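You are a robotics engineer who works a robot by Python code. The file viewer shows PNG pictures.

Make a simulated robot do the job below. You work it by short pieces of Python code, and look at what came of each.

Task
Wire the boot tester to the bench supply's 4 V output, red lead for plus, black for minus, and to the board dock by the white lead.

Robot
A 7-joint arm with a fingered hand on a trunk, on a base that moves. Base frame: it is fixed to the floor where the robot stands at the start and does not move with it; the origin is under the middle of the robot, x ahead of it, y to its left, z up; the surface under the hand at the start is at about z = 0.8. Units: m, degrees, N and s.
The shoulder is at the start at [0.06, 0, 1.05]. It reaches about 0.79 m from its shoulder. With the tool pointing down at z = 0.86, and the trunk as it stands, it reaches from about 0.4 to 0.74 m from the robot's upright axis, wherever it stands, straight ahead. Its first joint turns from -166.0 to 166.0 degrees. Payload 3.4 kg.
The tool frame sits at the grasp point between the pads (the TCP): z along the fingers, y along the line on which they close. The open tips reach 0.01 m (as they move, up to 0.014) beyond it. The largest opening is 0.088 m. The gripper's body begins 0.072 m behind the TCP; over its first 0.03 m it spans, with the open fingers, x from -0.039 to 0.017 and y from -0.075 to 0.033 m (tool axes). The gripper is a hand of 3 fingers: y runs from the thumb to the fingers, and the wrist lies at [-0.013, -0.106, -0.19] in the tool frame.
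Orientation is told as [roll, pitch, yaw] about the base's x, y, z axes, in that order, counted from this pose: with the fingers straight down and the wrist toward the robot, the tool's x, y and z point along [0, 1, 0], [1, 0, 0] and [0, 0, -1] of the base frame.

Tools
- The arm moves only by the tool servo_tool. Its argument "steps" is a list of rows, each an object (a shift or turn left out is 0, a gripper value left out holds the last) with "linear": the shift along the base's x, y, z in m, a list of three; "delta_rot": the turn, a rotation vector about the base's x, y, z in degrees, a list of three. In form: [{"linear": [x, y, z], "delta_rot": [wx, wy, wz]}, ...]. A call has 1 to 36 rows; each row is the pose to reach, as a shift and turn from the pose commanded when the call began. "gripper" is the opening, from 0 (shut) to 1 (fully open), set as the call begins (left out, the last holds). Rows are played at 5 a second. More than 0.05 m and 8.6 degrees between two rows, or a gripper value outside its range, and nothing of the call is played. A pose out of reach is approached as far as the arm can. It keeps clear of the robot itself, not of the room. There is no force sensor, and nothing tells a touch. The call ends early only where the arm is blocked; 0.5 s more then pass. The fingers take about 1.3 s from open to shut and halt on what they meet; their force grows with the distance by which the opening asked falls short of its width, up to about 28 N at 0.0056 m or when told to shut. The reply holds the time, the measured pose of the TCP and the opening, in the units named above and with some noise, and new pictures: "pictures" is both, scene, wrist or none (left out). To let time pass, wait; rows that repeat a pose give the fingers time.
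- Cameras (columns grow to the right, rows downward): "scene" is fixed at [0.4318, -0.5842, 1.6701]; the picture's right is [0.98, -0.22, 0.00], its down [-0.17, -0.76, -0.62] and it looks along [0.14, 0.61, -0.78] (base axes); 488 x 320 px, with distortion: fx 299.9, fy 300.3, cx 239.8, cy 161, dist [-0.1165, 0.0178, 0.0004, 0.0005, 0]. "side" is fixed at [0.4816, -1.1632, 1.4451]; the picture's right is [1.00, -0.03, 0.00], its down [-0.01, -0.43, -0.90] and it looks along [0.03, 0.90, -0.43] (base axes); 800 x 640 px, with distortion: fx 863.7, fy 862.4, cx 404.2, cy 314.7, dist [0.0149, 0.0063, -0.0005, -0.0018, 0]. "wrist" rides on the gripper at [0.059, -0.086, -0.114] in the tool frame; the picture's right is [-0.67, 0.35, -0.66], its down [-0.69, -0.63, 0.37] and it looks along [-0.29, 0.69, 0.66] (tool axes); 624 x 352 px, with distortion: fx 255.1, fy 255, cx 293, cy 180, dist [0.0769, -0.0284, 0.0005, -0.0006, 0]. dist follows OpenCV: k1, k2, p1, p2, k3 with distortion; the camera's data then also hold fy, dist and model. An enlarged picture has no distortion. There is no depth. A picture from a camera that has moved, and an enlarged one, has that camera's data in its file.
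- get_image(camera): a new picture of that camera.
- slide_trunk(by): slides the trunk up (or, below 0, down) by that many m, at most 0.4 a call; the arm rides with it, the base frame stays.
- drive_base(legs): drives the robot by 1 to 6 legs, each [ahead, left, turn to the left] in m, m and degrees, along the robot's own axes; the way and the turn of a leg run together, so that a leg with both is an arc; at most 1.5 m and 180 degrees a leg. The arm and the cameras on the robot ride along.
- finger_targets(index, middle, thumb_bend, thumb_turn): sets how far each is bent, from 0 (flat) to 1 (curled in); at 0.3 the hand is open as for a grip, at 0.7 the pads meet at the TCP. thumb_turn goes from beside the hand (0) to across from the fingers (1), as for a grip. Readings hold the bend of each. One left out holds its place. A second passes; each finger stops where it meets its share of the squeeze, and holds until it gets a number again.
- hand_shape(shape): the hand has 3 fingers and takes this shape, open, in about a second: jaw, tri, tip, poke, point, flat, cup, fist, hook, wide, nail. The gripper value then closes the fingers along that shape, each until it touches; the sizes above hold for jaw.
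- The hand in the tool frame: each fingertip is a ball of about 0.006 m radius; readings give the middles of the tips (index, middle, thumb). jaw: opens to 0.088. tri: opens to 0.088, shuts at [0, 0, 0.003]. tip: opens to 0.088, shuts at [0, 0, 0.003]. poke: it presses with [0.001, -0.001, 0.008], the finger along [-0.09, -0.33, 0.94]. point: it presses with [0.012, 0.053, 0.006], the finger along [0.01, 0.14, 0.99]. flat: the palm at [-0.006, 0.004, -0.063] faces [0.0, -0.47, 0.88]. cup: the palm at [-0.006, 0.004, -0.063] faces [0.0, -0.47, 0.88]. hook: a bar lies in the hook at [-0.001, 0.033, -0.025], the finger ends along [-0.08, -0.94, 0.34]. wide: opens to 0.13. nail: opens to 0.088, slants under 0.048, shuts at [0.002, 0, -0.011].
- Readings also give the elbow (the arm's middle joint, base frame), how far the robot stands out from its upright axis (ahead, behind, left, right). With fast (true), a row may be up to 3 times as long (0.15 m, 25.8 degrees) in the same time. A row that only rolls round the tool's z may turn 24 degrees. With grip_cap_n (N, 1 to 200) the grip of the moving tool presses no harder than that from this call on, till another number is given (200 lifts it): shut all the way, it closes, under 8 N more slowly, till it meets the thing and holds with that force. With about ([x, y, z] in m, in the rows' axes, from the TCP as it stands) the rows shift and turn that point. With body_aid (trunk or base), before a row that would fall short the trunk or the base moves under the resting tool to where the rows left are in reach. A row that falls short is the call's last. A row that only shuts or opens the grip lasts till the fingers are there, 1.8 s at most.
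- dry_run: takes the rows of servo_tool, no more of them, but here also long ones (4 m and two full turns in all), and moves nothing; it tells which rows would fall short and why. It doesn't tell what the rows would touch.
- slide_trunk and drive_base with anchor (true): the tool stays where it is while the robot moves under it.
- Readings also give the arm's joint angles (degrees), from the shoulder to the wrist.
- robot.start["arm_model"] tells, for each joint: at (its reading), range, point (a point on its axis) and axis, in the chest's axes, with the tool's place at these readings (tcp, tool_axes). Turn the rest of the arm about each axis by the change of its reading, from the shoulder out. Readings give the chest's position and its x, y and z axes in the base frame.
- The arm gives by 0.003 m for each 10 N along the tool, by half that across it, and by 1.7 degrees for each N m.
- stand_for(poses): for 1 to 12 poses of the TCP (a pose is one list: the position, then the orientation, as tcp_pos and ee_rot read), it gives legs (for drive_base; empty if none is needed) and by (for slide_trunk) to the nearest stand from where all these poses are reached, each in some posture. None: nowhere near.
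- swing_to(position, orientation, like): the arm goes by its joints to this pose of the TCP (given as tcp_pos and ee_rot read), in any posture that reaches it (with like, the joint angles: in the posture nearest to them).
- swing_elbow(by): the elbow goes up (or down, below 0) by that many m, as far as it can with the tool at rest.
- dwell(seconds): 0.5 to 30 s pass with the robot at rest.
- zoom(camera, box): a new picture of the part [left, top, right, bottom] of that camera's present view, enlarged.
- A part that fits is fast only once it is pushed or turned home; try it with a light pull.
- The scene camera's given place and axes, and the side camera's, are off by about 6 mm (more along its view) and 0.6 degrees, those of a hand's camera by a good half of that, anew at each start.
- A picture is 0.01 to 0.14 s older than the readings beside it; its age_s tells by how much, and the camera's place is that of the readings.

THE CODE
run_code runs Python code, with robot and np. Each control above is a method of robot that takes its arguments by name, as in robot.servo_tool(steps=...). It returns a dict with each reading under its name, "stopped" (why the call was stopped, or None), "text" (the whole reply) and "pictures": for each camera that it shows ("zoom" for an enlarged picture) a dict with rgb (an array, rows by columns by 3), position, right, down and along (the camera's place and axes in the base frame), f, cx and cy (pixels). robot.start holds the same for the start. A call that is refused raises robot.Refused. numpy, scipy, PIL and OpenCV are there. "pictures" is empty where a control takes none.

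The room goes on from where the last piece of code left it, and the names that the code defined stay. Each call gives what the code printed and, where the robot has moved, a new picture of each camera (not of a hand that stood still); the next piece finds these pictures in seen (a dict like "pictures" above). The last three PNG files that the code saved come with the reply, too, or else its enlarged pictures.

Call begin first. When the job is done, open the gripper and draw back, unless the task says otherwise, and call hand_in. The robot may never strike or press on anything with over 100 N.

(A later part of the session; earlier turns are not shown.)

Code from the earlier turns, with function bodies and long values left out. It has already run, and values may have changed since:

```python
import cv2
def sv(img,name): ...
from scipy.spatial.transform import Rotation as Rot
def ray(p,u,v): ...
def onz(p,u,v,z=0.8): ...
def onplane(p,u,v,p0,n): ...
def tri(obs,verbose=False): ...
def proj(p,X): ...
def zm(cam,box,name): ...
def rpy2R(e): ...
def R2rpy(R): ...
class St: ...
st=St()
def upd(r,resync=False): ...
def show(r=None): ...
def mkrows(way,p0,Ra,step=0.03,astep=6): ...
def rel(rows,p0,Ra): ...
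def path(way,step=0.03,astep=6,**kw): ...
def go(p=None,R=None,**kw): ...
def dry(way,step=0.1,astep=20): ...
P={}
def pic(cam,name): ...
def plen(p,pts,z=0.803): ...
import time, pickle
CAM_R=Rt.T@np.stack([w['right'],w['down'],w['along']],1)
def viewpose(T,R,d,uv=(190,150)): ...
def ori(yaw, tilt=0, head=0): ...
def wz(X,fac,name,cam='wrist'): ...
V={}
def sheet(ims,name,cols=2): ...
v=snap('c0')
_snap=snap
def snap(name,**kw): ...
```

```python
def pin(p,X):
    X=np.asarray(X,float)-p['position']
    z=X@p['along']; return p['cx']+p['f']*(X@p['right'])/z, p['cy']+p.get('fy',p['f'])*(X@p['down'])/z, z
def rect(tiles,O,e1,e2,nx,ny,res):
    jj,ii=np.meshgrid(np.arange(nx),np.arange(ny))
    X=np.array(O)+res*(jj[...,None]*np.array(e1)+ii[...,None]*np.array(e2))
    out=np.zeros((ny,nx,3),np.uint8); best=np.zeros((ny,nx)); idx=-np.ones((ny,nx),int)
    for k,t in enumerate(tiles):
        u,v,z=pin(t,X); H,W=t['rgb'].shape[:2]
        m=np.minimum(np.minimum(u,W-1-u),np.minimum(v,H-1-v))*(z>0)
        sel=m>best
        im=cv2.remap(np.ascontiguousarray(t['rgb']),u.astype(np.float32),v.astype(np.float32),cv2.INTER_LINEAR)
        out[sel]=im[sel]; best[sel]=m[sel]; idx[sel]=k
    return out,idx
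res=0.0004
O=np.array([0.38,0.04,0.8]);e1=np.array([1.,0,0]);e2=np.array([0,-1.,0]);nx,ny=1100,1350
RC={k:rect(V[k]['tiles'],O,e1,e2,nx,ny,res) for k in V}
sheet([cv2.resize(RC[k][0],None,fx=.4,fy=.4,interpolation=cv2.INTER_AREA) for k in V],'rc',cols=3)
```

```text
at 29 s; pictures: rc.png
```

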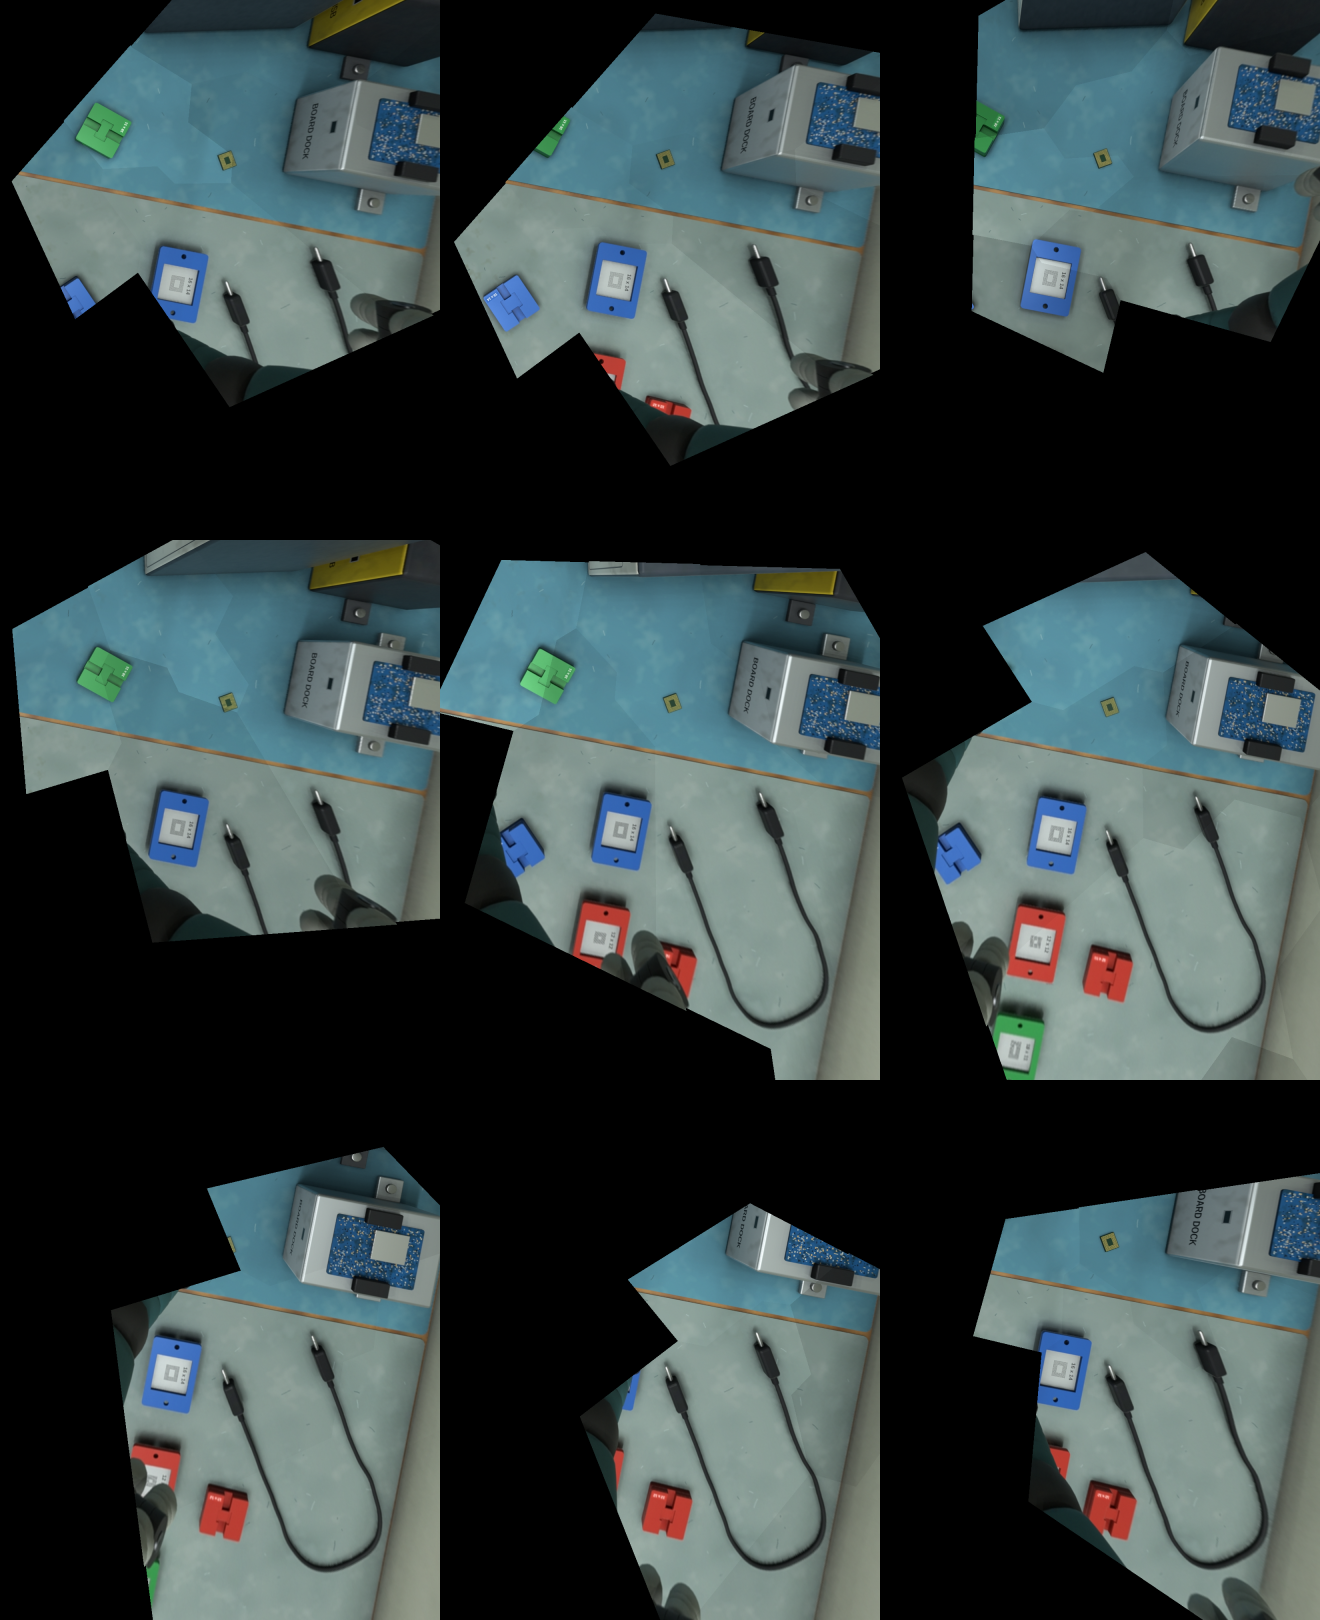

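```python
from scipy.optimize import least_squares
from scipy.sparse import lil_matrix
def handmask(full):
    m=np.ones((352,624),np.uint8)
    cv2.fillPoly(m,[np.array([(212,335),(218,295),(250,260),(290,240),(310,200),(288,170),(295,150),(375,108),(460,118),(624,135),(624,352),(480,352),(410,250),(340,285),(250,335)])],0)
    return m
HM=handmask(None)
def rect_hp(view,O,e1,e2,nx,ny,res,s1=1.0,s2=7,mask=True):
    jj,ii=np.meshgrid(np.arange(nx),np.arange(ny))
    X=np.array(O)+res*(jj[...,None]*np.array(e1)+ii[...,None]*np.array(e2))
    out=np.zeros((ny,nx),np.float32); best=np.zeros((ny,nx))
    for t in view['tiles']:
        u,v,z=pin(t,X); H,W=t['rgb'].shape[:2]
        m=np.minimum(np.minimum(u,W-1-u),np.minimum(v,H-1-v))*(z>0)
        sel=m>best
        if not sel.any(): continue
        g=np.log(t['rgb'].astype(np.float32).mean(2)+15)
        im=cv2.remap(g,u.astype(np.float32),v.astype(np.float32),cv2.INTER_LINEAR,borderMode=cv2.BORDER_REPLICATE)
        im=cv2.GaussianBlur(im,(0,0),s1)-cv2.GaussianBlur(im,(0,0),s2)
        out[sel]=im[sel]; best[sel]=m[sel]
    ok=best>3
    if mask:
        u,v,z=pin(view['full'],X); ok&=cv2.remap(HM,u.astype(np.float32),v.astype(np.float32),cv2.INTER_NEAREST,borderValue=1)>0
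    out[~ok]=0
    return out,ok
def ncc(A,B,okB,x,y,h,s,gx=None,gy=None):
    gx=x if gx is None else gx; gy=y if gy is None else gy
    H,W=B.shape
    if gx-h<0 or gy-h<0 or gx+h>=W or gy+h>=H or not okB[gy,gx]: return None
    T=A[y-h:y+h+1,x-h:x+h+1]
    x0,y0=max(gx-h-s,0),max(gy-h-s,0)
    S=B[y0:gy+h+s+1,x0:gx+h+s+1]
    c=cv2.matchTemplate(S,T,cv2.TM_CCOEFF_NORMED); i,j=np.unravel_index(c.argmax(),c.shape)
    if i in(0,c.shape[0]-1) or j in(0,c.shape[1]-1): return None
    dx=0.5*(c[i,j-1]-c[i,j+1])/(c[i,j-1]-2*c[i,j]+c[i,j+1]-1e-9); dy=0.5*(c[i-1,j]-c[i+1,j])/(c[i-1,j]-2*c[i,j]+c[i+1,j]-1e-9)
    X,Y=x0+j+h,y0+i+h
    if not okB[Y-h:Y+h+1,X-h:X+h+1].all(): return None
    return X+dx,Y+dy,c[i,j]
def ncoord(p,X):
    X=np.asarray(X)-p['position']; return np.array([X@p['right'],X@p['down']])/(X@p['along'])
def tracks(views,O,e1,e2,nx,ny,res,keep=None,h=14,s=22,thr=0.8,nmax=150,mind=18):
    I={k:rect_hp(v,O,e1,e2,nx,ny,res,mask=v.get('wrist',True)) for k,v in views.items()}
    out=[];used=np.zeros((ny,nx),np.uint8)
    for k in views:
        A,ok=I[k]; m=cv2.erode(ok.astype(np.uint8),np.ones((2*h+3,2*h+3),np.uint8),borderValue=0)*(1-used)
        if keep is not None: m=m*keep
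        pts=cv2.goodFeaturesToTrack(np.clip(A,-.05,.05),nmax,0.01,mind,mask=m,blockSize=9)
        if pts is None: continue
        for x,y in pts[:,0].astype(int):
            W=lambda x,y:np.array(O)+res*(x*np.array(e1)+y*np.array(e2))
            ob={k:ncoord(views[k]['full'],W(x,y))}
            for k2 in views:
                if k2==k: continue
                q=ncc(A,*I[k2],x,y,h,s)
                if q and q[2]>thr: ob[k2]=ncoord(views[k2]['full'],W(q[0],q[1]))
            if len(ob)>=2: out.append(dict(X=W(x,y),ob=ob)); cv2.circle(used,(int(x),int(y)),mind,1,-1)
    return out,I
# keep only the bare mat
keep=np.ones((ny,nx),np.uint8)
def box(x0,y0,x1,y1): keep[int(y0*2.5):int(y1*2.5),int(x0*2.5):int(x1*2.5)]=0
box(0,0,440,50);box(275,0,440,222);box(68,95,140,170);box(140,232,218,340);box(212,270,275,400);box(300,238,360,400);box(35,268,110,350);box(110,350,440,540);box(340,290,440,540);box(420,0,440,540)
t0=time.time()
T1,I1=tracks(V,O,e1,e2,nx,ny,res,keep,thr=0.75)
print(len(T1),{k:sum(k in t['ob'] for t in T1) for k in V},time.time()-t0)
sv(np.clip(128+I1['c0'][0]*2000,0,255),'hp.png')
a,b=V['c0']['tiles'][1],V['c4']['full']
```

```text
595 {'c0': 448, 'c1': 430, 'c2': 353, 'c3': 499, 'c4': 447, 'c5': 413, 'c6': 175, 'c7': 143, 'c8': 268} 24.448408126831055
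at 29 s; pictures: hp.png
```

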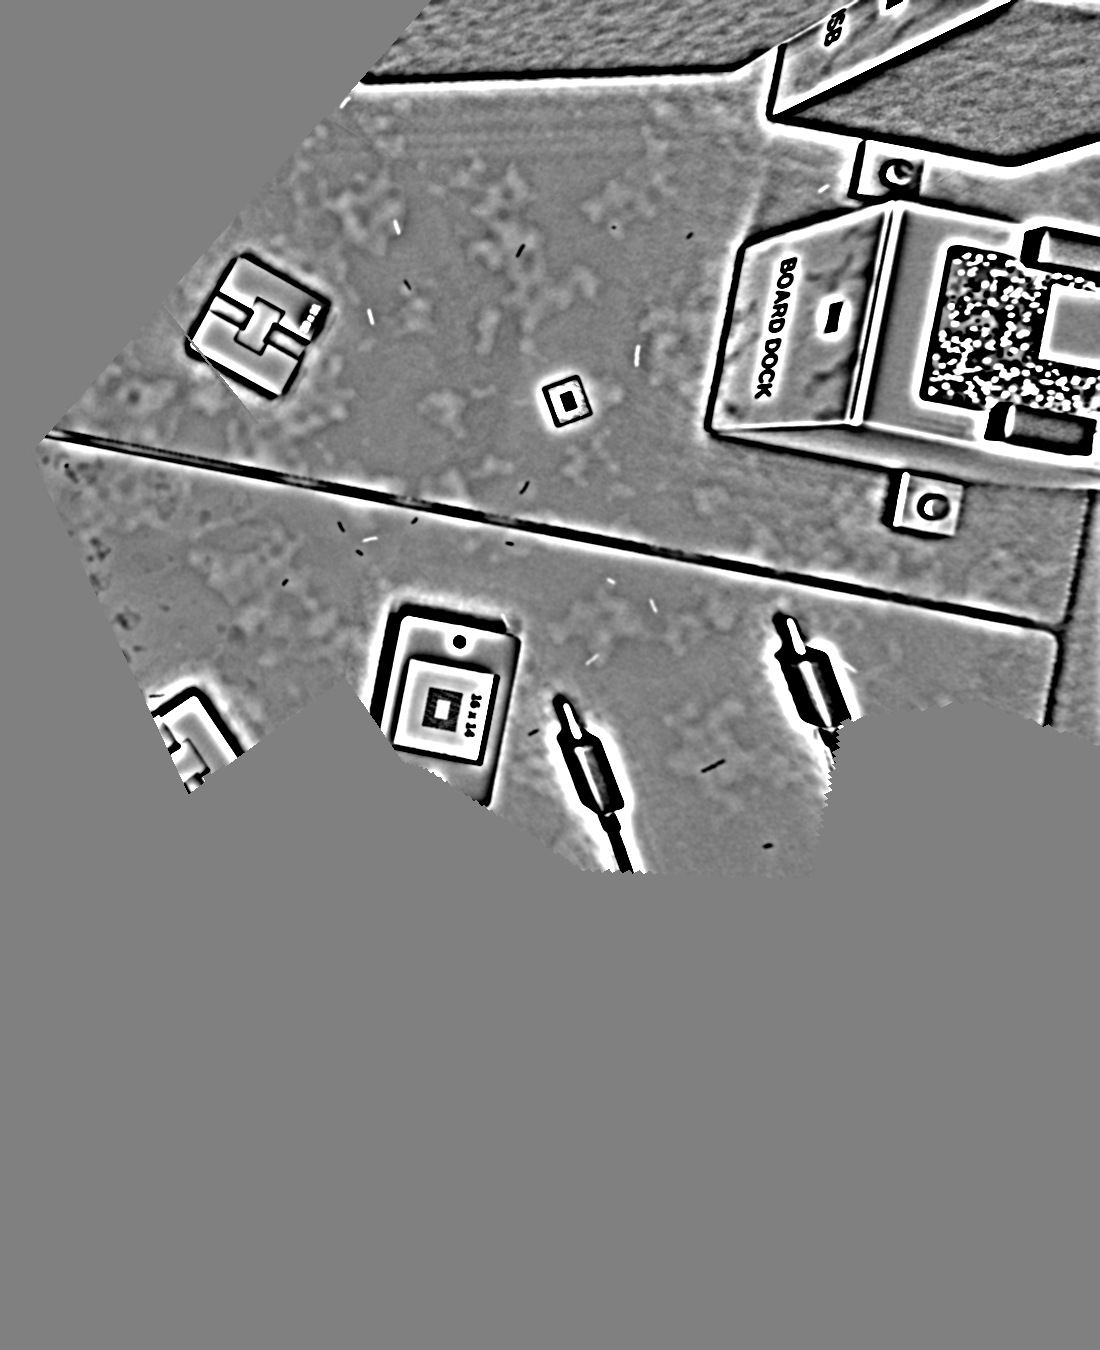

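```python
def camRt(p): return np.stack([p['right'],p['down'],p['along']],1),np.array(p['position'])
def orth(R):
    u,s,v=np.linalg.svd(R);return u@v
def BA(views,T,z0=0.8,iters=2):
    keys=list(views); K={k:i for i,k in enumerate(keys)}
    Rr=[orth(camRt(views[k]['full'])[0]) for k in keys]; tr=np.array([camRt(views[k]['full'])[1] for k in keys])
    ci=np.array([K[k] for t in T for k in t['ob']]); pi=np.array([i for i,t in enumerate(T) for k in t['ob']]); ob=np.array([o for t in T for o in t['ob'].values()])
    n=len(keys); w=np.ones(len(ci))
    def poses(x): return np.array([Rr[i]@Rot.from_rotvec(x[6*i:6*i+3]).as_matrix() for i in range(n)]),tr+x[:6*n].reshape(n,6)[:,3:]
    def gp(x):
        R,t=poses(x); d=np.einsum('nij,nj->ni',R[ci],np.c_[ob,np.ones(len(ob))]); G=t[ci]+d*((z0-t[ci,2])/d[:,2])[:,None]
        m=np.stack([np.bincount(pi,G[:,j]*w)/(np.bincount(pi,w)+1e-12) for j in range(2)],1)
        return G[:,:2]-m[pi],m
    def f(x):
        e,m=gp(x); X=x.reshape(n,6)
        return np.r_[(e*np.sqrt(w)[:,None]).ravel()/0.0002,(X[:,:3]/0.01).ravel(),(X[:,3:]/0.004).ravel()]
    x=np.zeros(6*n)
    for s in (0.002,0.001,0.0005,0.0003,0.0002,0.0002):
        x=least_squares(f,x).x; e=np.linalg.norm(gp(x)[0],axis=1); w=1/(1+(e/s)**2)**2+1e-6
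    print('median err mm',np.median(e)*1e3,'frac<0.3',(e<0.0003).mean())
    R,t=poses(x); return {k:(R[i],t[i]) for i,k in enumerate(keys)},x.reshape(n,6),gp(x)[1]
PO,dx,m=BA(V,T1)
for k,d in zip(V,dx): print(k,np.degrees(d[:3]),d[3:]*1e3)
def handeye(src):
    keys=list(V)
    def f(x):
        Rx=Rot.from_rotvec(x[:3]).as_matrix();G=Rot.from_rotvec([0,0,x[9]]).as_matrix();c=np.array([0.6,-0.15,0.8])
        out=[]
        for k in keys:
            Rs,ts,R_,t_=src(k); R,t=PO[k]
            Rp=Rs@R_@Rx; tp=ts+Rs@(t_+x[3:6])
            Rv=G@R; tv=c+G@(t-c)*(1+x[10])+x[6:9]
            out.append(np.r_[Rot.from_matrix(Rp@Rv.T).as_rotvec()*0.25,tp-tv])
        return np.array(out).ravel()
    s=least_squares(f,np.zeros(11)); e=f(s.x).reshape(-1,6)
    print('rot',np.degrees(s.x[:3]),'t',s.x[3:6]*1e3,'world',s.x[6:9]*1e3,np.degrees(s.x[9]),s.x[10]); print(np.c_[np.degrees(e[:,:3]/.25),e[:,3:]*1e3].round(2),'rms',np.sqrt((e[:,3:]**2).mean())*1e3)
    return s.x
CAM_R=orth(CAM_R); CAM_t=np.array([0.059,-0.0865,-0.114])
print('cmd'); xc=handeye(lambda k:(V[k]['cmd'][1],V[k]['cmd'][0],CAM_R,CAM_t))
print('tcp'); xt=handeye(lambda k:(rpy2R(V[k]['r']['ee_rot']),np.array(V[k]['r']['tcp_pos']),CAM_R,CAM_t))
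print('cam'); xm=handeye(lambda k:(orth(camRt(V[k]['full'])[0])@CAM_R.T,V[k]['full']['position'],CAM_R,0*CAM_t))
```

```text
median err mm 0.13491087228614954 frac<0.3 0.7282745591939547
c0 [-0.0515  0.0008 -0.016 ] [ 0.6342 -1.4363 -2.5271]
c1 [-0.1218 -0.0604 -0.0039] [ 1.6104 -2.1688 -0.9524]
c2 [-0.03   -0.0054  0.0164] [ 4.0219 -1.9151 -3.0207]
c3 [-0.1439  0.0101 -0.1058] [-0.3559 -0.1001 -1.5928]
c4 [-0.2495  0.0996 -0.1637] [-3.4479 -0.398  -2.4396]
c5 [-0.1015  0.2414 -0.0614] [-1.6145  3.0919 -4.0998]
c6 [ 0.0468  0.3318 -0.1494] [ 0.949   2.9936 -4.3698]
c7 [-0.0745  0.2712 -0.2151] [-1.4225  0.2342 -4.1593]
c8 [-0.1738  0.1274 -0.0809] [-0.3747 -0.3015 -3.0058]
cmd
rot [ 0.123  -0.0488 -0.3443] t [-4.5369  0.4754  2.8093] world [-2.0583 -0.7217  2.2735] 0.36954323930642397 -0.011047161325526267
[[-0.06  0.01  0.01 -0.67  0.3  -0.78]
 [-0.08  0.03 -0.    1.29  0.94  0.23]
 [-0.26 -0.15 -0.1  -0.32  0.51  1.33]
 [ 0.18 -0.07 -0.09 -0.51 -0.71  2.73]
 [-0.07 -0.09  0.15 -0.47  0.5   0.8 ]
 [ 0.06 -0.07  0.11  0.69 -0.24 -0.05]
 [ 0.2  -0.03 -0.09 -0.78 -1.   -0.55]
 [-0.09 -0.2  -0.07  2.02 -0.09 -3.24]
 [-0.1  -0.02  0.14 -1.25 -0.2  -0.47]] rms 1.1227794210447155
tcp
rot [ 0.0741 -0.1345 -0.3373] t [-5.7672  1.1813  7.4103] world [-0.2646 -3.011  -2.6037] 0.36757814048619863 -0.00668465846108552
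[[-0.02 -0.    0.01  0.88  0.03  0.31]
 [-0.04  0.02 -0.01  0.53 -0.46 -0.17]
 [-0.14 -0.07 -0.   -0.9  -0.13 -0.23]
 [-0.1  -0.08  0.1  -0.06  0.5   0.08]
 [-0.04  0.02  0.05 -0.57 -0.67 -0.58]
 [ 0.14 -0.11 -0.06  0.59  1.    0.78]
 [ 0.04 -0.25 -0.01 -0.36 -0.3  -0.41]
 [-0.1  -0.11 -0.03 -0.12 -0.14 -0.06]
 [-0.08  0.1  -0.03  0.02  0.17  0.29]] rms 0.4760041160495939
cam
rot [ 0.1758 -0.1414 -0.4148] t [-5.994   1.034   6.1083] world [-1.1811 -2.5323 -1.8505] 0.5125856802585954 -0.006946369198383477
[[-0.11  0.06 -0.05  0.29 -0.3   0.24]
 [-0.13 -0.03 -0.02 -1.19 -0.02 -1.34]
 [-0.16 -0.03 -0.04  0.02  0.72  0.63]
 [-0.01 -0.02 -0.04 -0.03 -1.02 -0.49]
 [ 0.04 -0.13  0.02  1.01  0.72  0.34]
 [-0.02 -0.09  0.07  0.07  0.27  0.56]
 [ 0.03 -0.16  0.02 -1.01  0.04  0.2 ]
 [-0.04 -0.13 -0.01  0.84  0.59 -0.09]
 [-0.11  0.03  0.03  0.01 -1.   -0.05]] rms 0.632492345018242
at 29 s; pictures: none, as the robot has not moved
```

```python
def fsnap(cam,name,boxes):
    full=robot.get_image(camera=cam)['pictures'][cam]
    ts=[robot.zoom(camera=cam,box=[int(x) for x in b])['pictures']['zoom'] for b in boxes]
    V[name]=dict(full=full,tiles=ts,wrist=False,cam=cam); return V[name]
go([0.44,-0.10,1.12],ori(-40,20,-11)); show()
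fsnap('side','sd0',[(x,y,x+160,y+128) for x in (250,370,490) for y in (240,340,440,512)])
fsnap('scene','sc0',[(x,y,x+82,y+54) for x in (165,220,265) for y in (98,140,180,222,262)])
RC={k:rect(V[k]['tiles'],O,e1,e2,nx,ny,res) for k in ('sd0','sc0')}
sheet([cv2.resize(RC[k][0],None,fx=.6,fy=.6,interpolation=cv2.INTER_AREA) for k in RC],'rc',cols=2)
```

```text
t 32.2 tcp [0.4387, -0.0993, 1.117] rot [9.9, -17.4, -41.7] w 0.0876 stopped None 
  q [5.2, -24.2, -1.7, 127.5, -43.2, 31.3, 64.9] elbow [-0.013, 0.0056, 1.3018] trunk [-0.523, 0.067] base [0.0018, 0.0018, -0.2]
at 32 s; pictures: scene, wrist, side, rc.png
```

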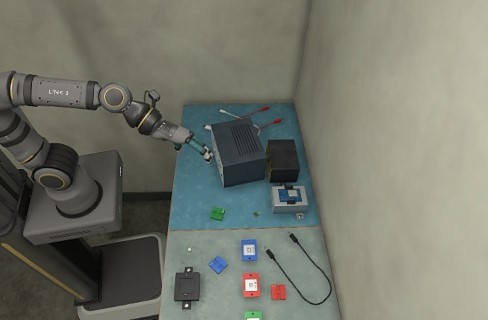

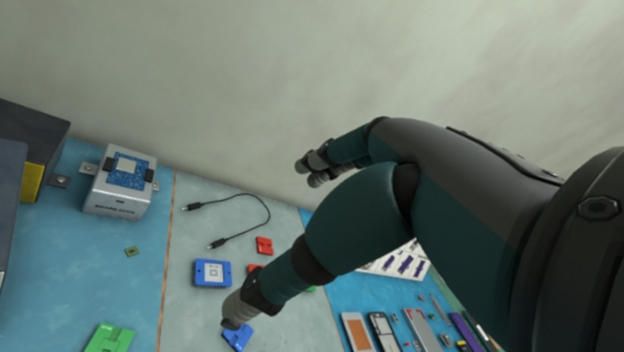

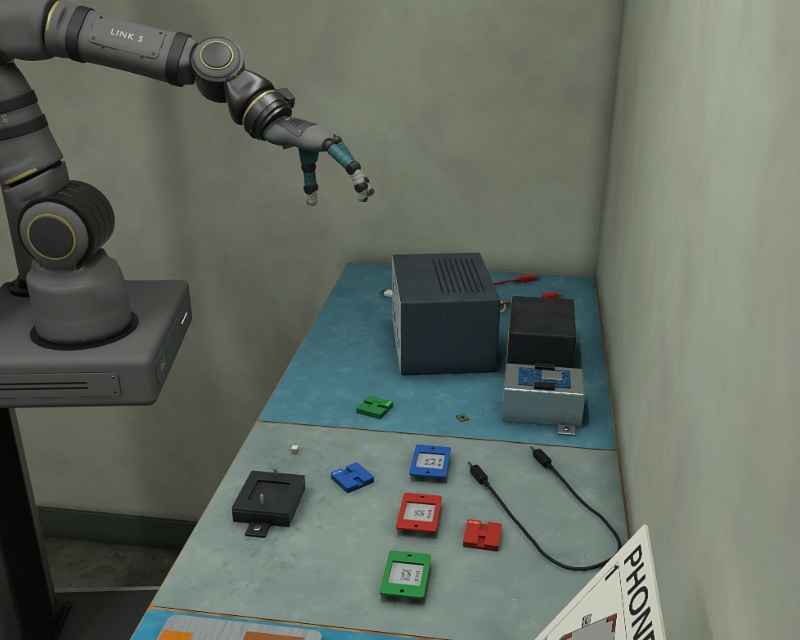

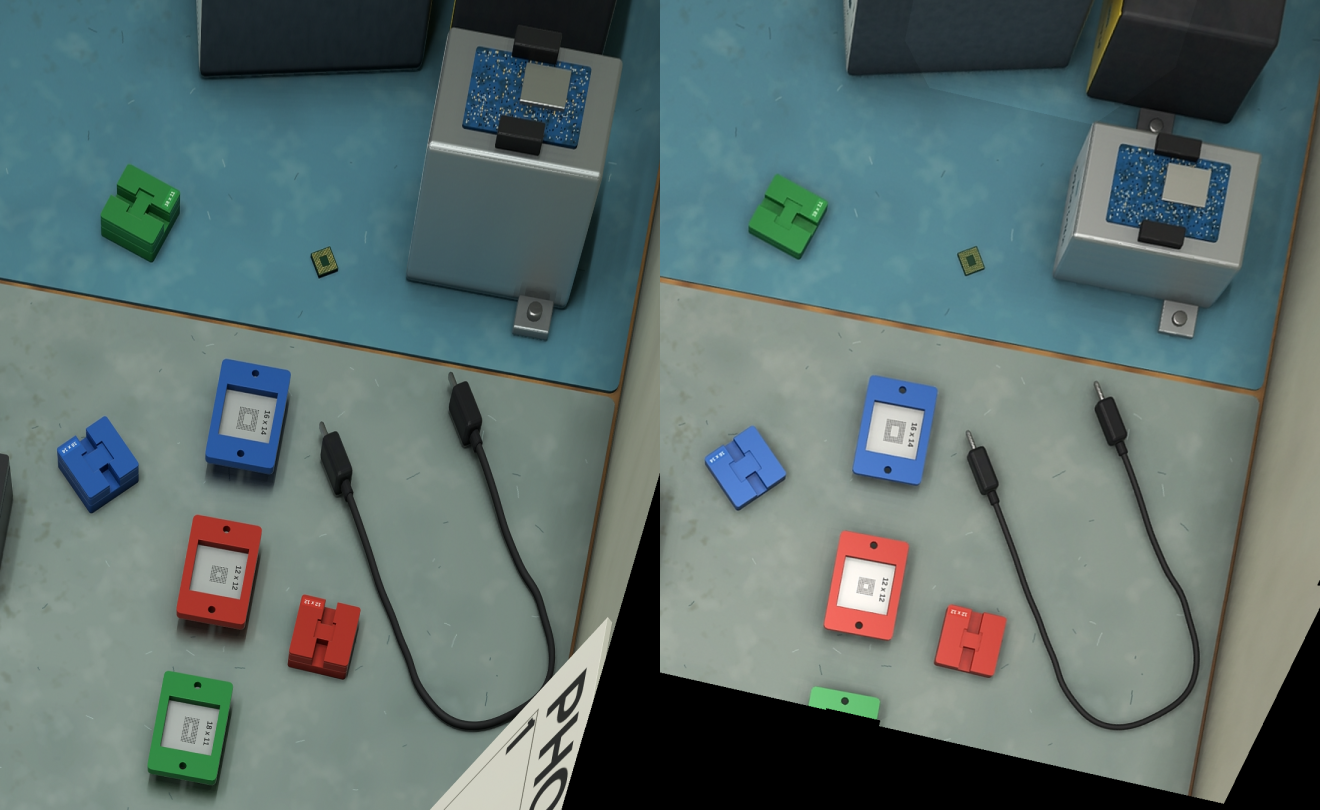

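```python
AM=robot.start['arm_model']
def fk(q,chest=None):
    T=np.eye(4);pts=[]
    for i in range(7):
        a=np.array(AM['axis'][i]);a/=np.linalg.norm(a);p=np.array(AM['point'][i])
        pts.append(T[:3,:3]@p+T[:3,3])
        M=np.eye(4);M[:3,:3]=Rot.from_rotvec(a*np.radians(q[i]-AM['at'][i])).as_matrix();M[:3,3]=p-M[:3,:3]@p
        T=T@M
    p=T[:3,:3]@np.array(AM['tcp'])+T[:3,3];R=T[:3,:3]@np.array(AM['tool_axes']).T
    cp,cR=chest or (np.array(st.last['chest position']),np.array(st.last['chest axes']).T)
    return cp+cR@p,cR@R,np.array([cp+cR@x for x in pts])
print(fk(st.last['joint angles'])[0],st.last['tcp_pos'])
go([0.43,-0.04,1.03],ori(0,0)); snap('c9')
go([0.43,0.0,0.94],ori(0,15)); snap('c10')
path([([0.43,0.10,1.04],ori(0,0)),([0.52,0.22,1.0],ori(10,0))]); snap('c11')
go([0.60,0.22,1.0],ori(15,0)); snap('c12')
sheet([V[k]['full']['rgb'] for k in ('c9','c10','c11','c12')],'cs'); show()
```

```text
[ 0.4391 -0.0997  1.1181] [0.4387, -0.0993, 1.117]
c9 meas-cmd [ 0.0018 -0.0016 -0.001 ] cam in meas tool [ 0.0581 -0.0865 -0.1149] cam in cmd tool [ 0.0565 -0.0849 -0.1137] [-31.5, -17.5, -37.8, 126.6, -10.8, 30.8, -1.0]
c10 meas-cmd [-0.0019 -0.0056  0.0137] cam in meas tool [ 0.0583 -0.0859 -0.113 ] cam in cmd tool [ 0.0527 -0.0794 -0.1302] [-8.7, -11.7, -13.2, 146.5, -18.0, -4.7, 13.2]
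c11 meas-cmd [ 0.0014 -0.0067  0.0168] cam in meas tool [ 0.059  -0.0859 -0.1127] cam in cmd tool [ 0.0522 -0.0813 -0.1327] [-15.2, 17.1, 13.4, 94.2, -22.4, 37.4, 30.9]
c12 meas-cmd [ 0.0014 -0.008   0.0157] cam in meas tool [ 0.0589 -0.086  -0.1135] cam in cmd tool [ 0.0512 -0.0815 -0.1327] [-11.0, 34.4, 15.8, 69.5, -18.4, 43.6, 16.0]
t 42.5 tcp [0.6014, 0.212, 1.0157] rot [-0.1, 2.5, 14.8] w 0.088 stopped None 
  q [-11.0, 34.4, 15.8, 69.5, -18.4, 43.6, 16.0] elbow [0.2304, 0.0459, 1.2478] trunk [-0.523, 0.067] base [0.0018, 0.0018, -0.2]
at 43 s; pictures: scene, wrist, side, cs.png
```

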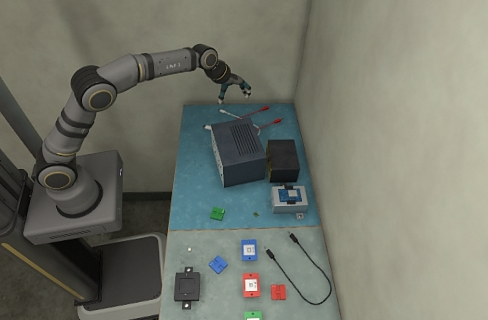

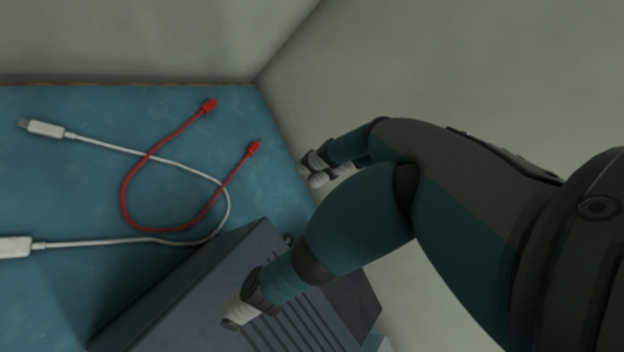

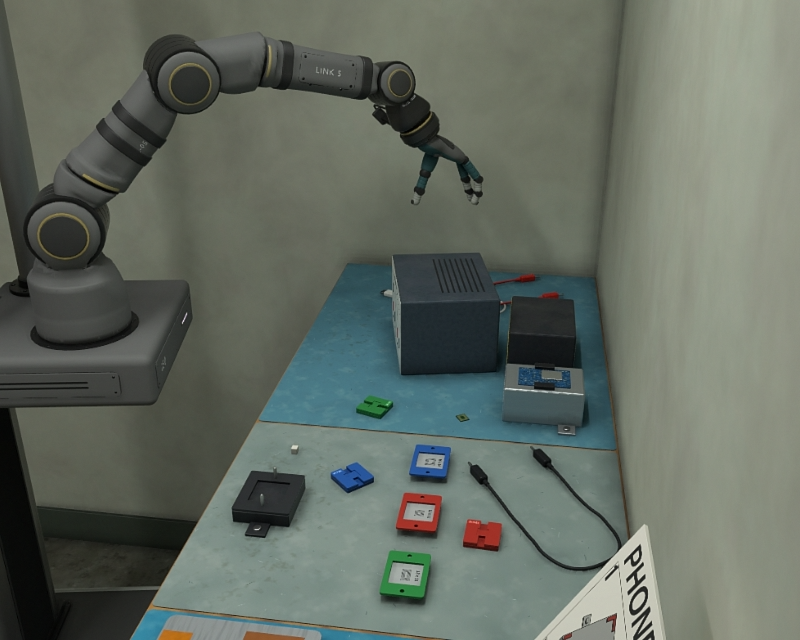

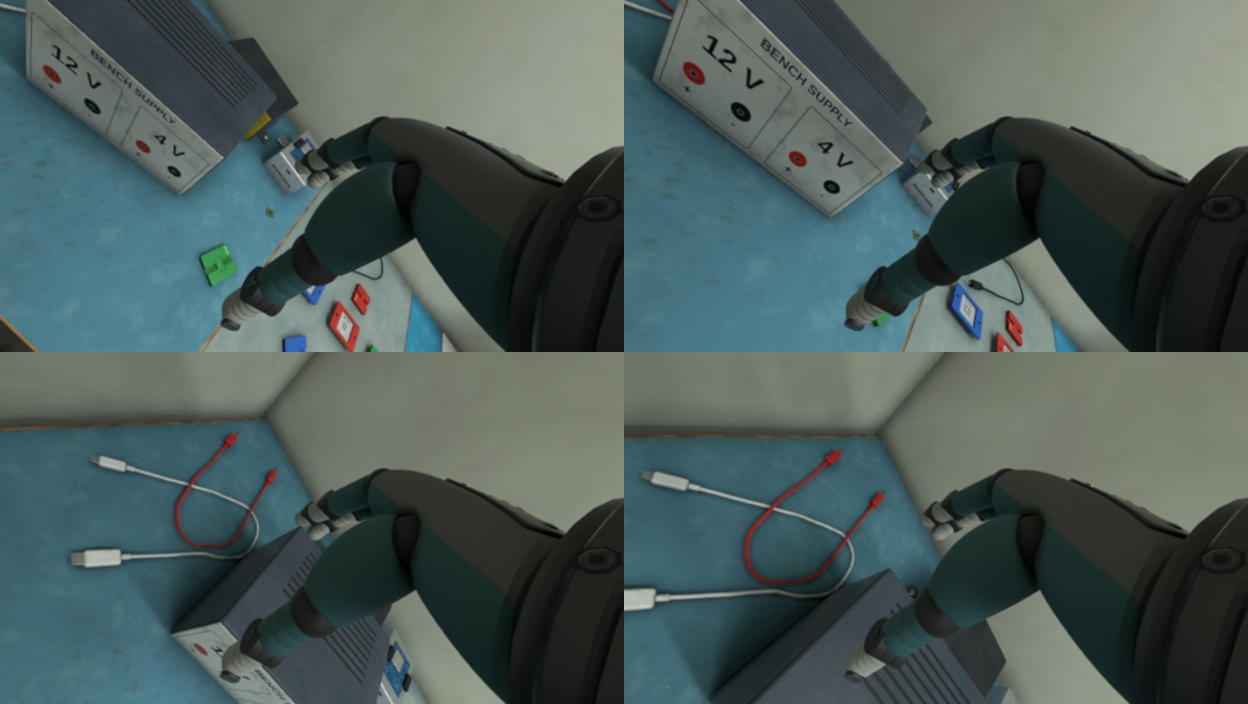

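```python
def meas(r=None):
    r=r or st.last; return np.array(r['tcp_pos']),rpy2R(r['ee_rot'])
def sync(): st.p,st.R=meas()
def ang(A,B): return np.degrees(np.linalg.norm(Rot.from_matrix(A@B.T).as_rotvec()))
KEYS=('time_s','tcp_pos','ee_rot','gripper_width','shape','bend','fingertips','joint angles','elbow','trunk travel','robot x','stands out','chest','joints allow')
def extra(r): return [l for l in r['text'].split('\n') if not l.startswith(KEYS)]
class Halt(Exception): pass
def path(way,step=0.03,astep=6,tol=0.006,halt=True,**kw):
    rows=mkrows(way,st.p,st.R,step,astep)
    while rows:
        ch=rows[:36];rows=rows[36:]
        r=robot.servo_tool(steps=rel(ch,st.p,st.R),**kw)
        st.p,st.R=ch[-1][0].copy(),ch[-1][1].copy(); st.last=r
        p,R=meas(); ex=extra(r)
        if ex: print('NOTE',ex)
        if r['stopped'] or np.linalg.norm(p-st.p)>tol or ang(R,st.R)>2:
            print('OFF',r['stopped'],p-st.p,ang(R,st.R)); show()
            if r['stopped'] or ex: sync()
            if halt: raise Halt()
            break
    return r
sync()
for k in V:
    if 'wrist' not in V[k]: V[k]['wrist']=True
def cview(view,R,t):
    "copy of a view with a corrected pose"
    def c(p):
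        q=dict(p); q['right'],q['down'],q['along']=R[:,0],R[:,1],R[:,2]; q['position']=np.array(t); return q
    o=dict(view); o['full']=c(view['full']); o['tiles']=[c(x) for x in view['tiles']]; return o
PO0={k:(orth(camRt(V[k]['full'])[0]),camRt(V[k]['full'])[1]) for k in V}
PO0['sd0']=(PO0['sd0'][0],PO0['sd0'][1]+np.array([0.008,0.012,0])); PO0['sc0']=(PO0['sc0'][0],PO0['sc0'][1]+np.array([0.012,0.013,0]))
CV={k:cview(V[k],*PO0[k]) for k in V}
def polymask(O,e1,e2,nx,ny,res,inc,exc=()):
    m=np.zeros((ny,nx),np.uint8)
    def px(pl): return np.array([[(np.dot(np.r_[q,O[2]]-O,e1))/res,np.dot(np.r_[q,O[2]]-O,e2)/res] for q in pl]).round().astype(np.int32)
    for pl in inc: cv2.fillPoly(m,[px(pl)],1)
    for pl in exc: cv2.fillPoly(m,[px(pl)],0)
    return m
def rc_(x0,y0,x1,y1): return [(x0,y0),(x1,y0),(x1,y1),(x0,y1)]
Ob=np.array([0.32,0.48,0.8]); nxb,nyb=1500,1700
RC={k:rect(CV[k]['tiles'],Ob,e1,e2,nxb//2,nyb//2,res*2) for k in ('c9','c11','c12','sc0')}
sheet([RC[k][0] for k in RC],'rc',cols=2)
```

```text
at 43 s; pictures: rc.png
```

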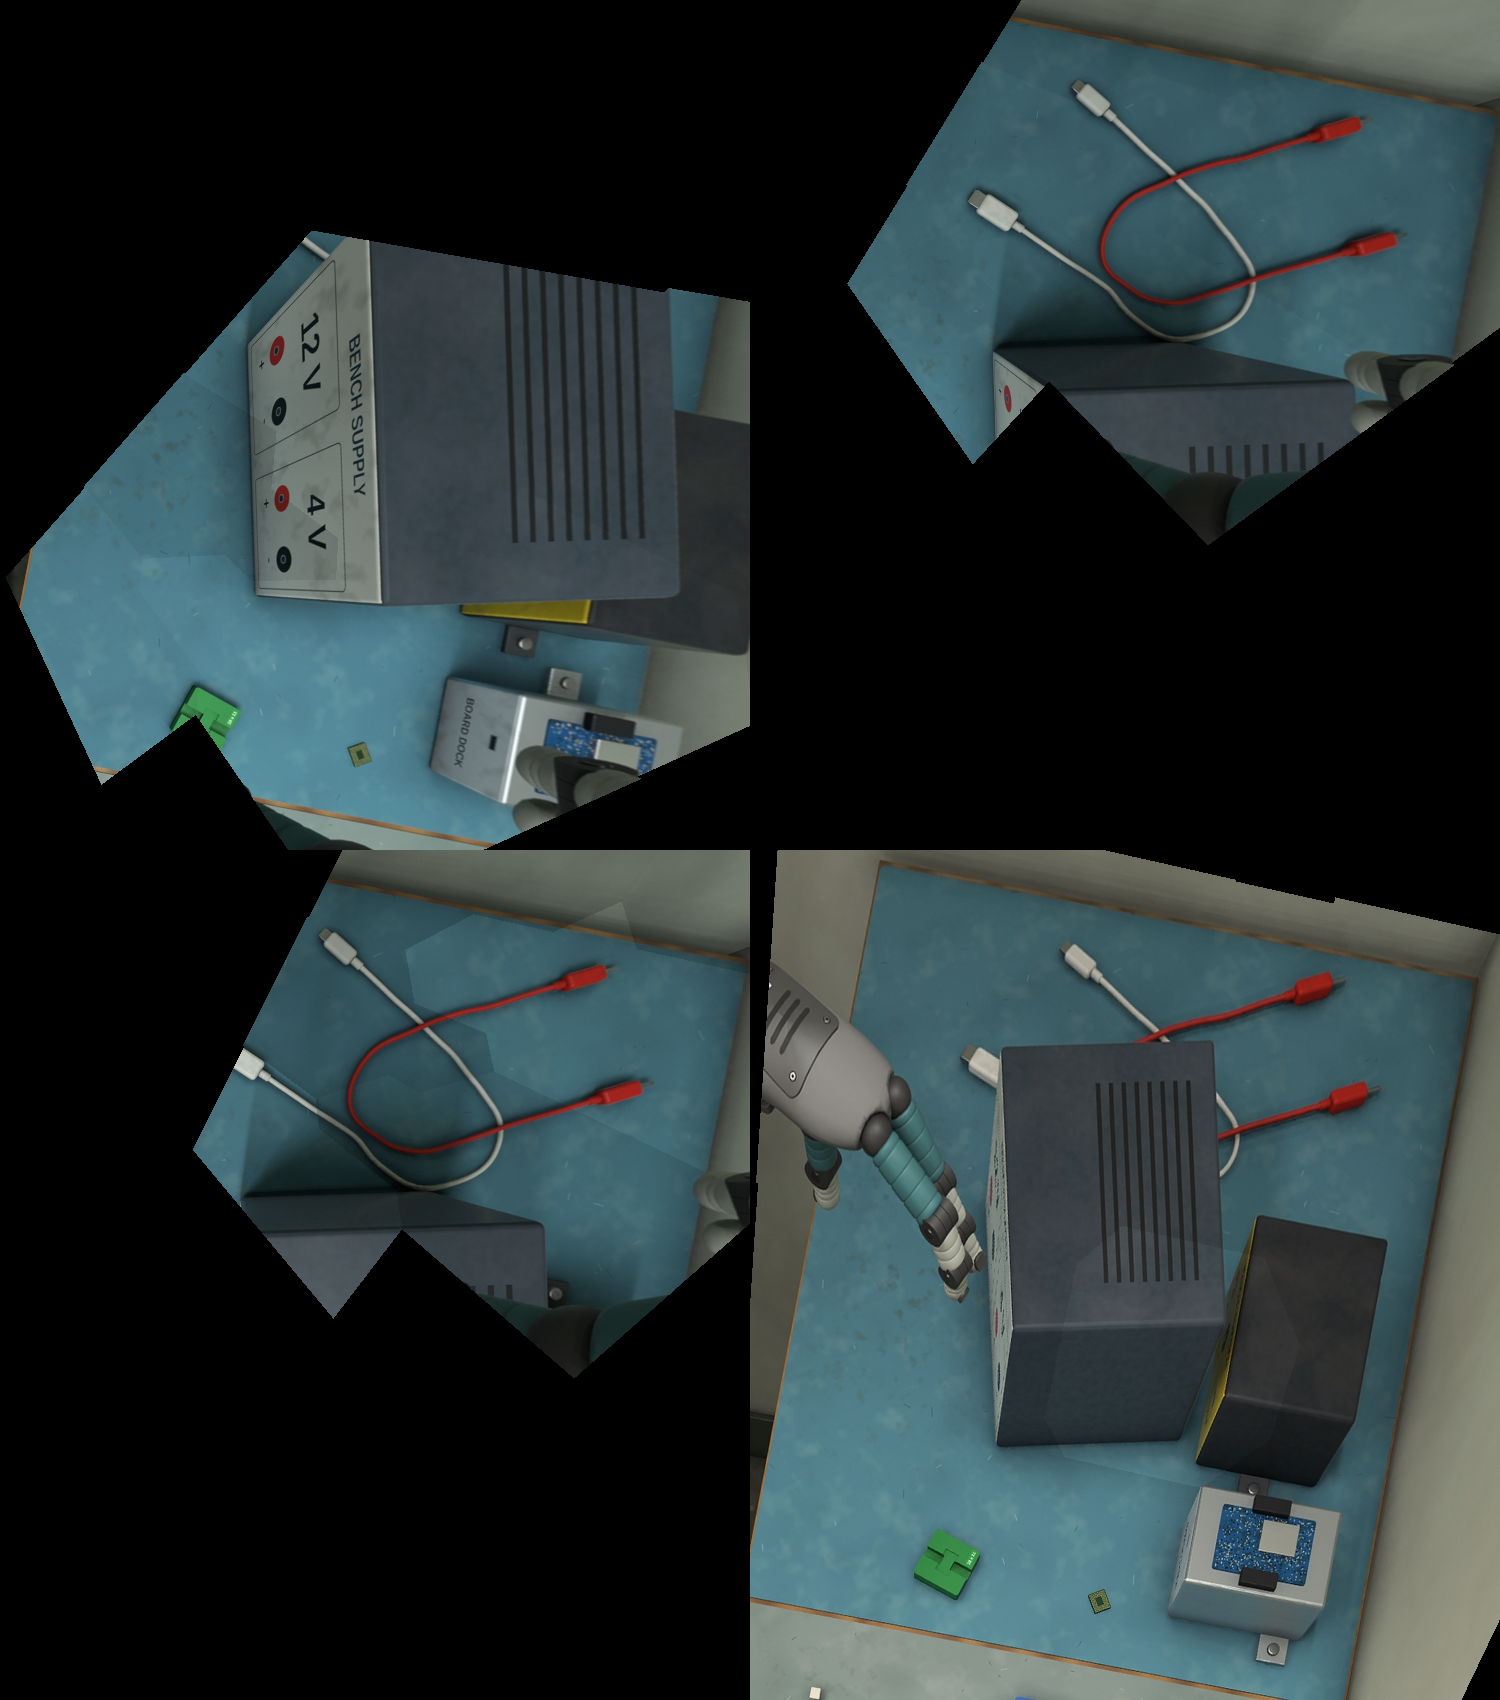

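```python
def mk_tracks(CV,sel=None):
    TT=[]
    vs={k:v for k,v in CV.items() if sel is None or k in sel}
    def add(name,O_,a,b,nx,ny,res,keep,keys=None,**kw):
        vv={k:v for k,v in vs.items() if keys is None or k in keys}
        T,_=tracks(vv,np.array(O_),np.array(a),np.array(b),nx,ny,res,keep,**kw)
        for t in T: t['pl']=name
        print(name,len(T),{k:sum(k in t['ob'] for t in T) for k in vv}); TT.extend(T)
    O1=np.array([0.33,0.2,0.8])
    add('blue',O1,e1,e2,900,1000,res,polymask(O1,e1,e2,900,1000,res,[[(0.35,-0.11),(0.65,-0.168),(0.675,-0.02),(0.655,-0.005),(0.505,-0.005),(0.50,0.2),(0.40,0.2)]],[rc_(0.445,-0.13,0.525,-0.05)]),keys=[k for k in vs if k not in('c11','c12')],thr=0.78,nmax=100,mind=25,s=26)
    O2=np.array([0.38,-0.13,0.8])
    add('grey',O2,e1,e2,1050,900,res,polymask(O2,e1,e2,1050,900,res,[[(0.38,-0.15),(0.79,-0.225),(0.75,-0.48),(0.38,-0.48)]],[rc_(0.52,-0.31,0.60,-0.19),rc_(0.41,-0.31,0.49,-0.23),rc_(0.59,-0.32,0.64,-0.23),rc_(0.68,-0.29,0.73,-0.2),rc_(0.50,-0.48,0.635,-0.3)]),keys=[k for k in vs if k not in('c11','c12','c10')],thr=0.78,nmax=100,mind=25,s=26)
    O3=np.array([0.45,0.47,0.8])
    add('blue',O3,e1,e2,1100,650,res,polymask(O3,e1,e2,1100,650,res,[[(0.46,0.46),(0.89,0.38),(0.87,0.22),(0.46,0.22)]],[[(0.48,0.33),(0.53,0.35),(0.56,0.43),(0.62,0.42),(0.68,0.37),(0.82,0.41),(0.86,0.28),(0.7,0.22),(0.55,0.24)]]),keys=['c11','c12','sc0','sd0'],thr=0.75,nmax=100,mind=25,s=26)
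    return TT
t0=time.time(); TT=mk_tracks(CV); print(time.time()-t0)
im,_=rect(CV['c4']['tiles'],[0.65,-0.04,0.86],e1,e2,600,600,0.00025); im2,_=rect(CV['c0']['tiles'],[0.65,-0.04,0.86],e1,e2,600,600,0.00025); im3,_=rect(CV['sd0']['tiles'],[0.65,-0.04,0.86],e1,e2,600,600,0.00025)
a2=np.radians(2); eS=np.array([np.sin(a2),-np.cos(a2),0])
im4,_=rect(CV['c10']['tiles'],[0.518,0.215,0.93],eS,[0,0,-1],600,400,0.0004);im5,_=rect(CV['c9']['tiles'],[0.518,0.215,0.93],eS,[0,0,-1],600,400,0.0004)
sheet([im,im2,im3,im4,im5],'rc',cols=3)
```

```text
blue 345 {'c0': 123, 'c1': 116, 'c2': 127, 'c3': 160, 'c4': 164, 'c5': 113, 'c6': 26, 'c7': 12, 'c8': 46, 'sd0': 313, 'sc0': 280, 'c9': 260, 'c10': 174}
grey 327 {'c0': 86, 'c1': 138, 'c2': 54, 'c3': 78, 'c4': 198, 'c5': 208, 'c6': 172, 'c7': 165, 'c8': 157, 'sd0': 255, 'sc0': 208, 'c9': 0}
blue 142 {'sd0': 70, 'sc0': 75, 'c11': 101, 'c12': 72}
24.423648834228516
at 43 s; pictures: rc.png
```

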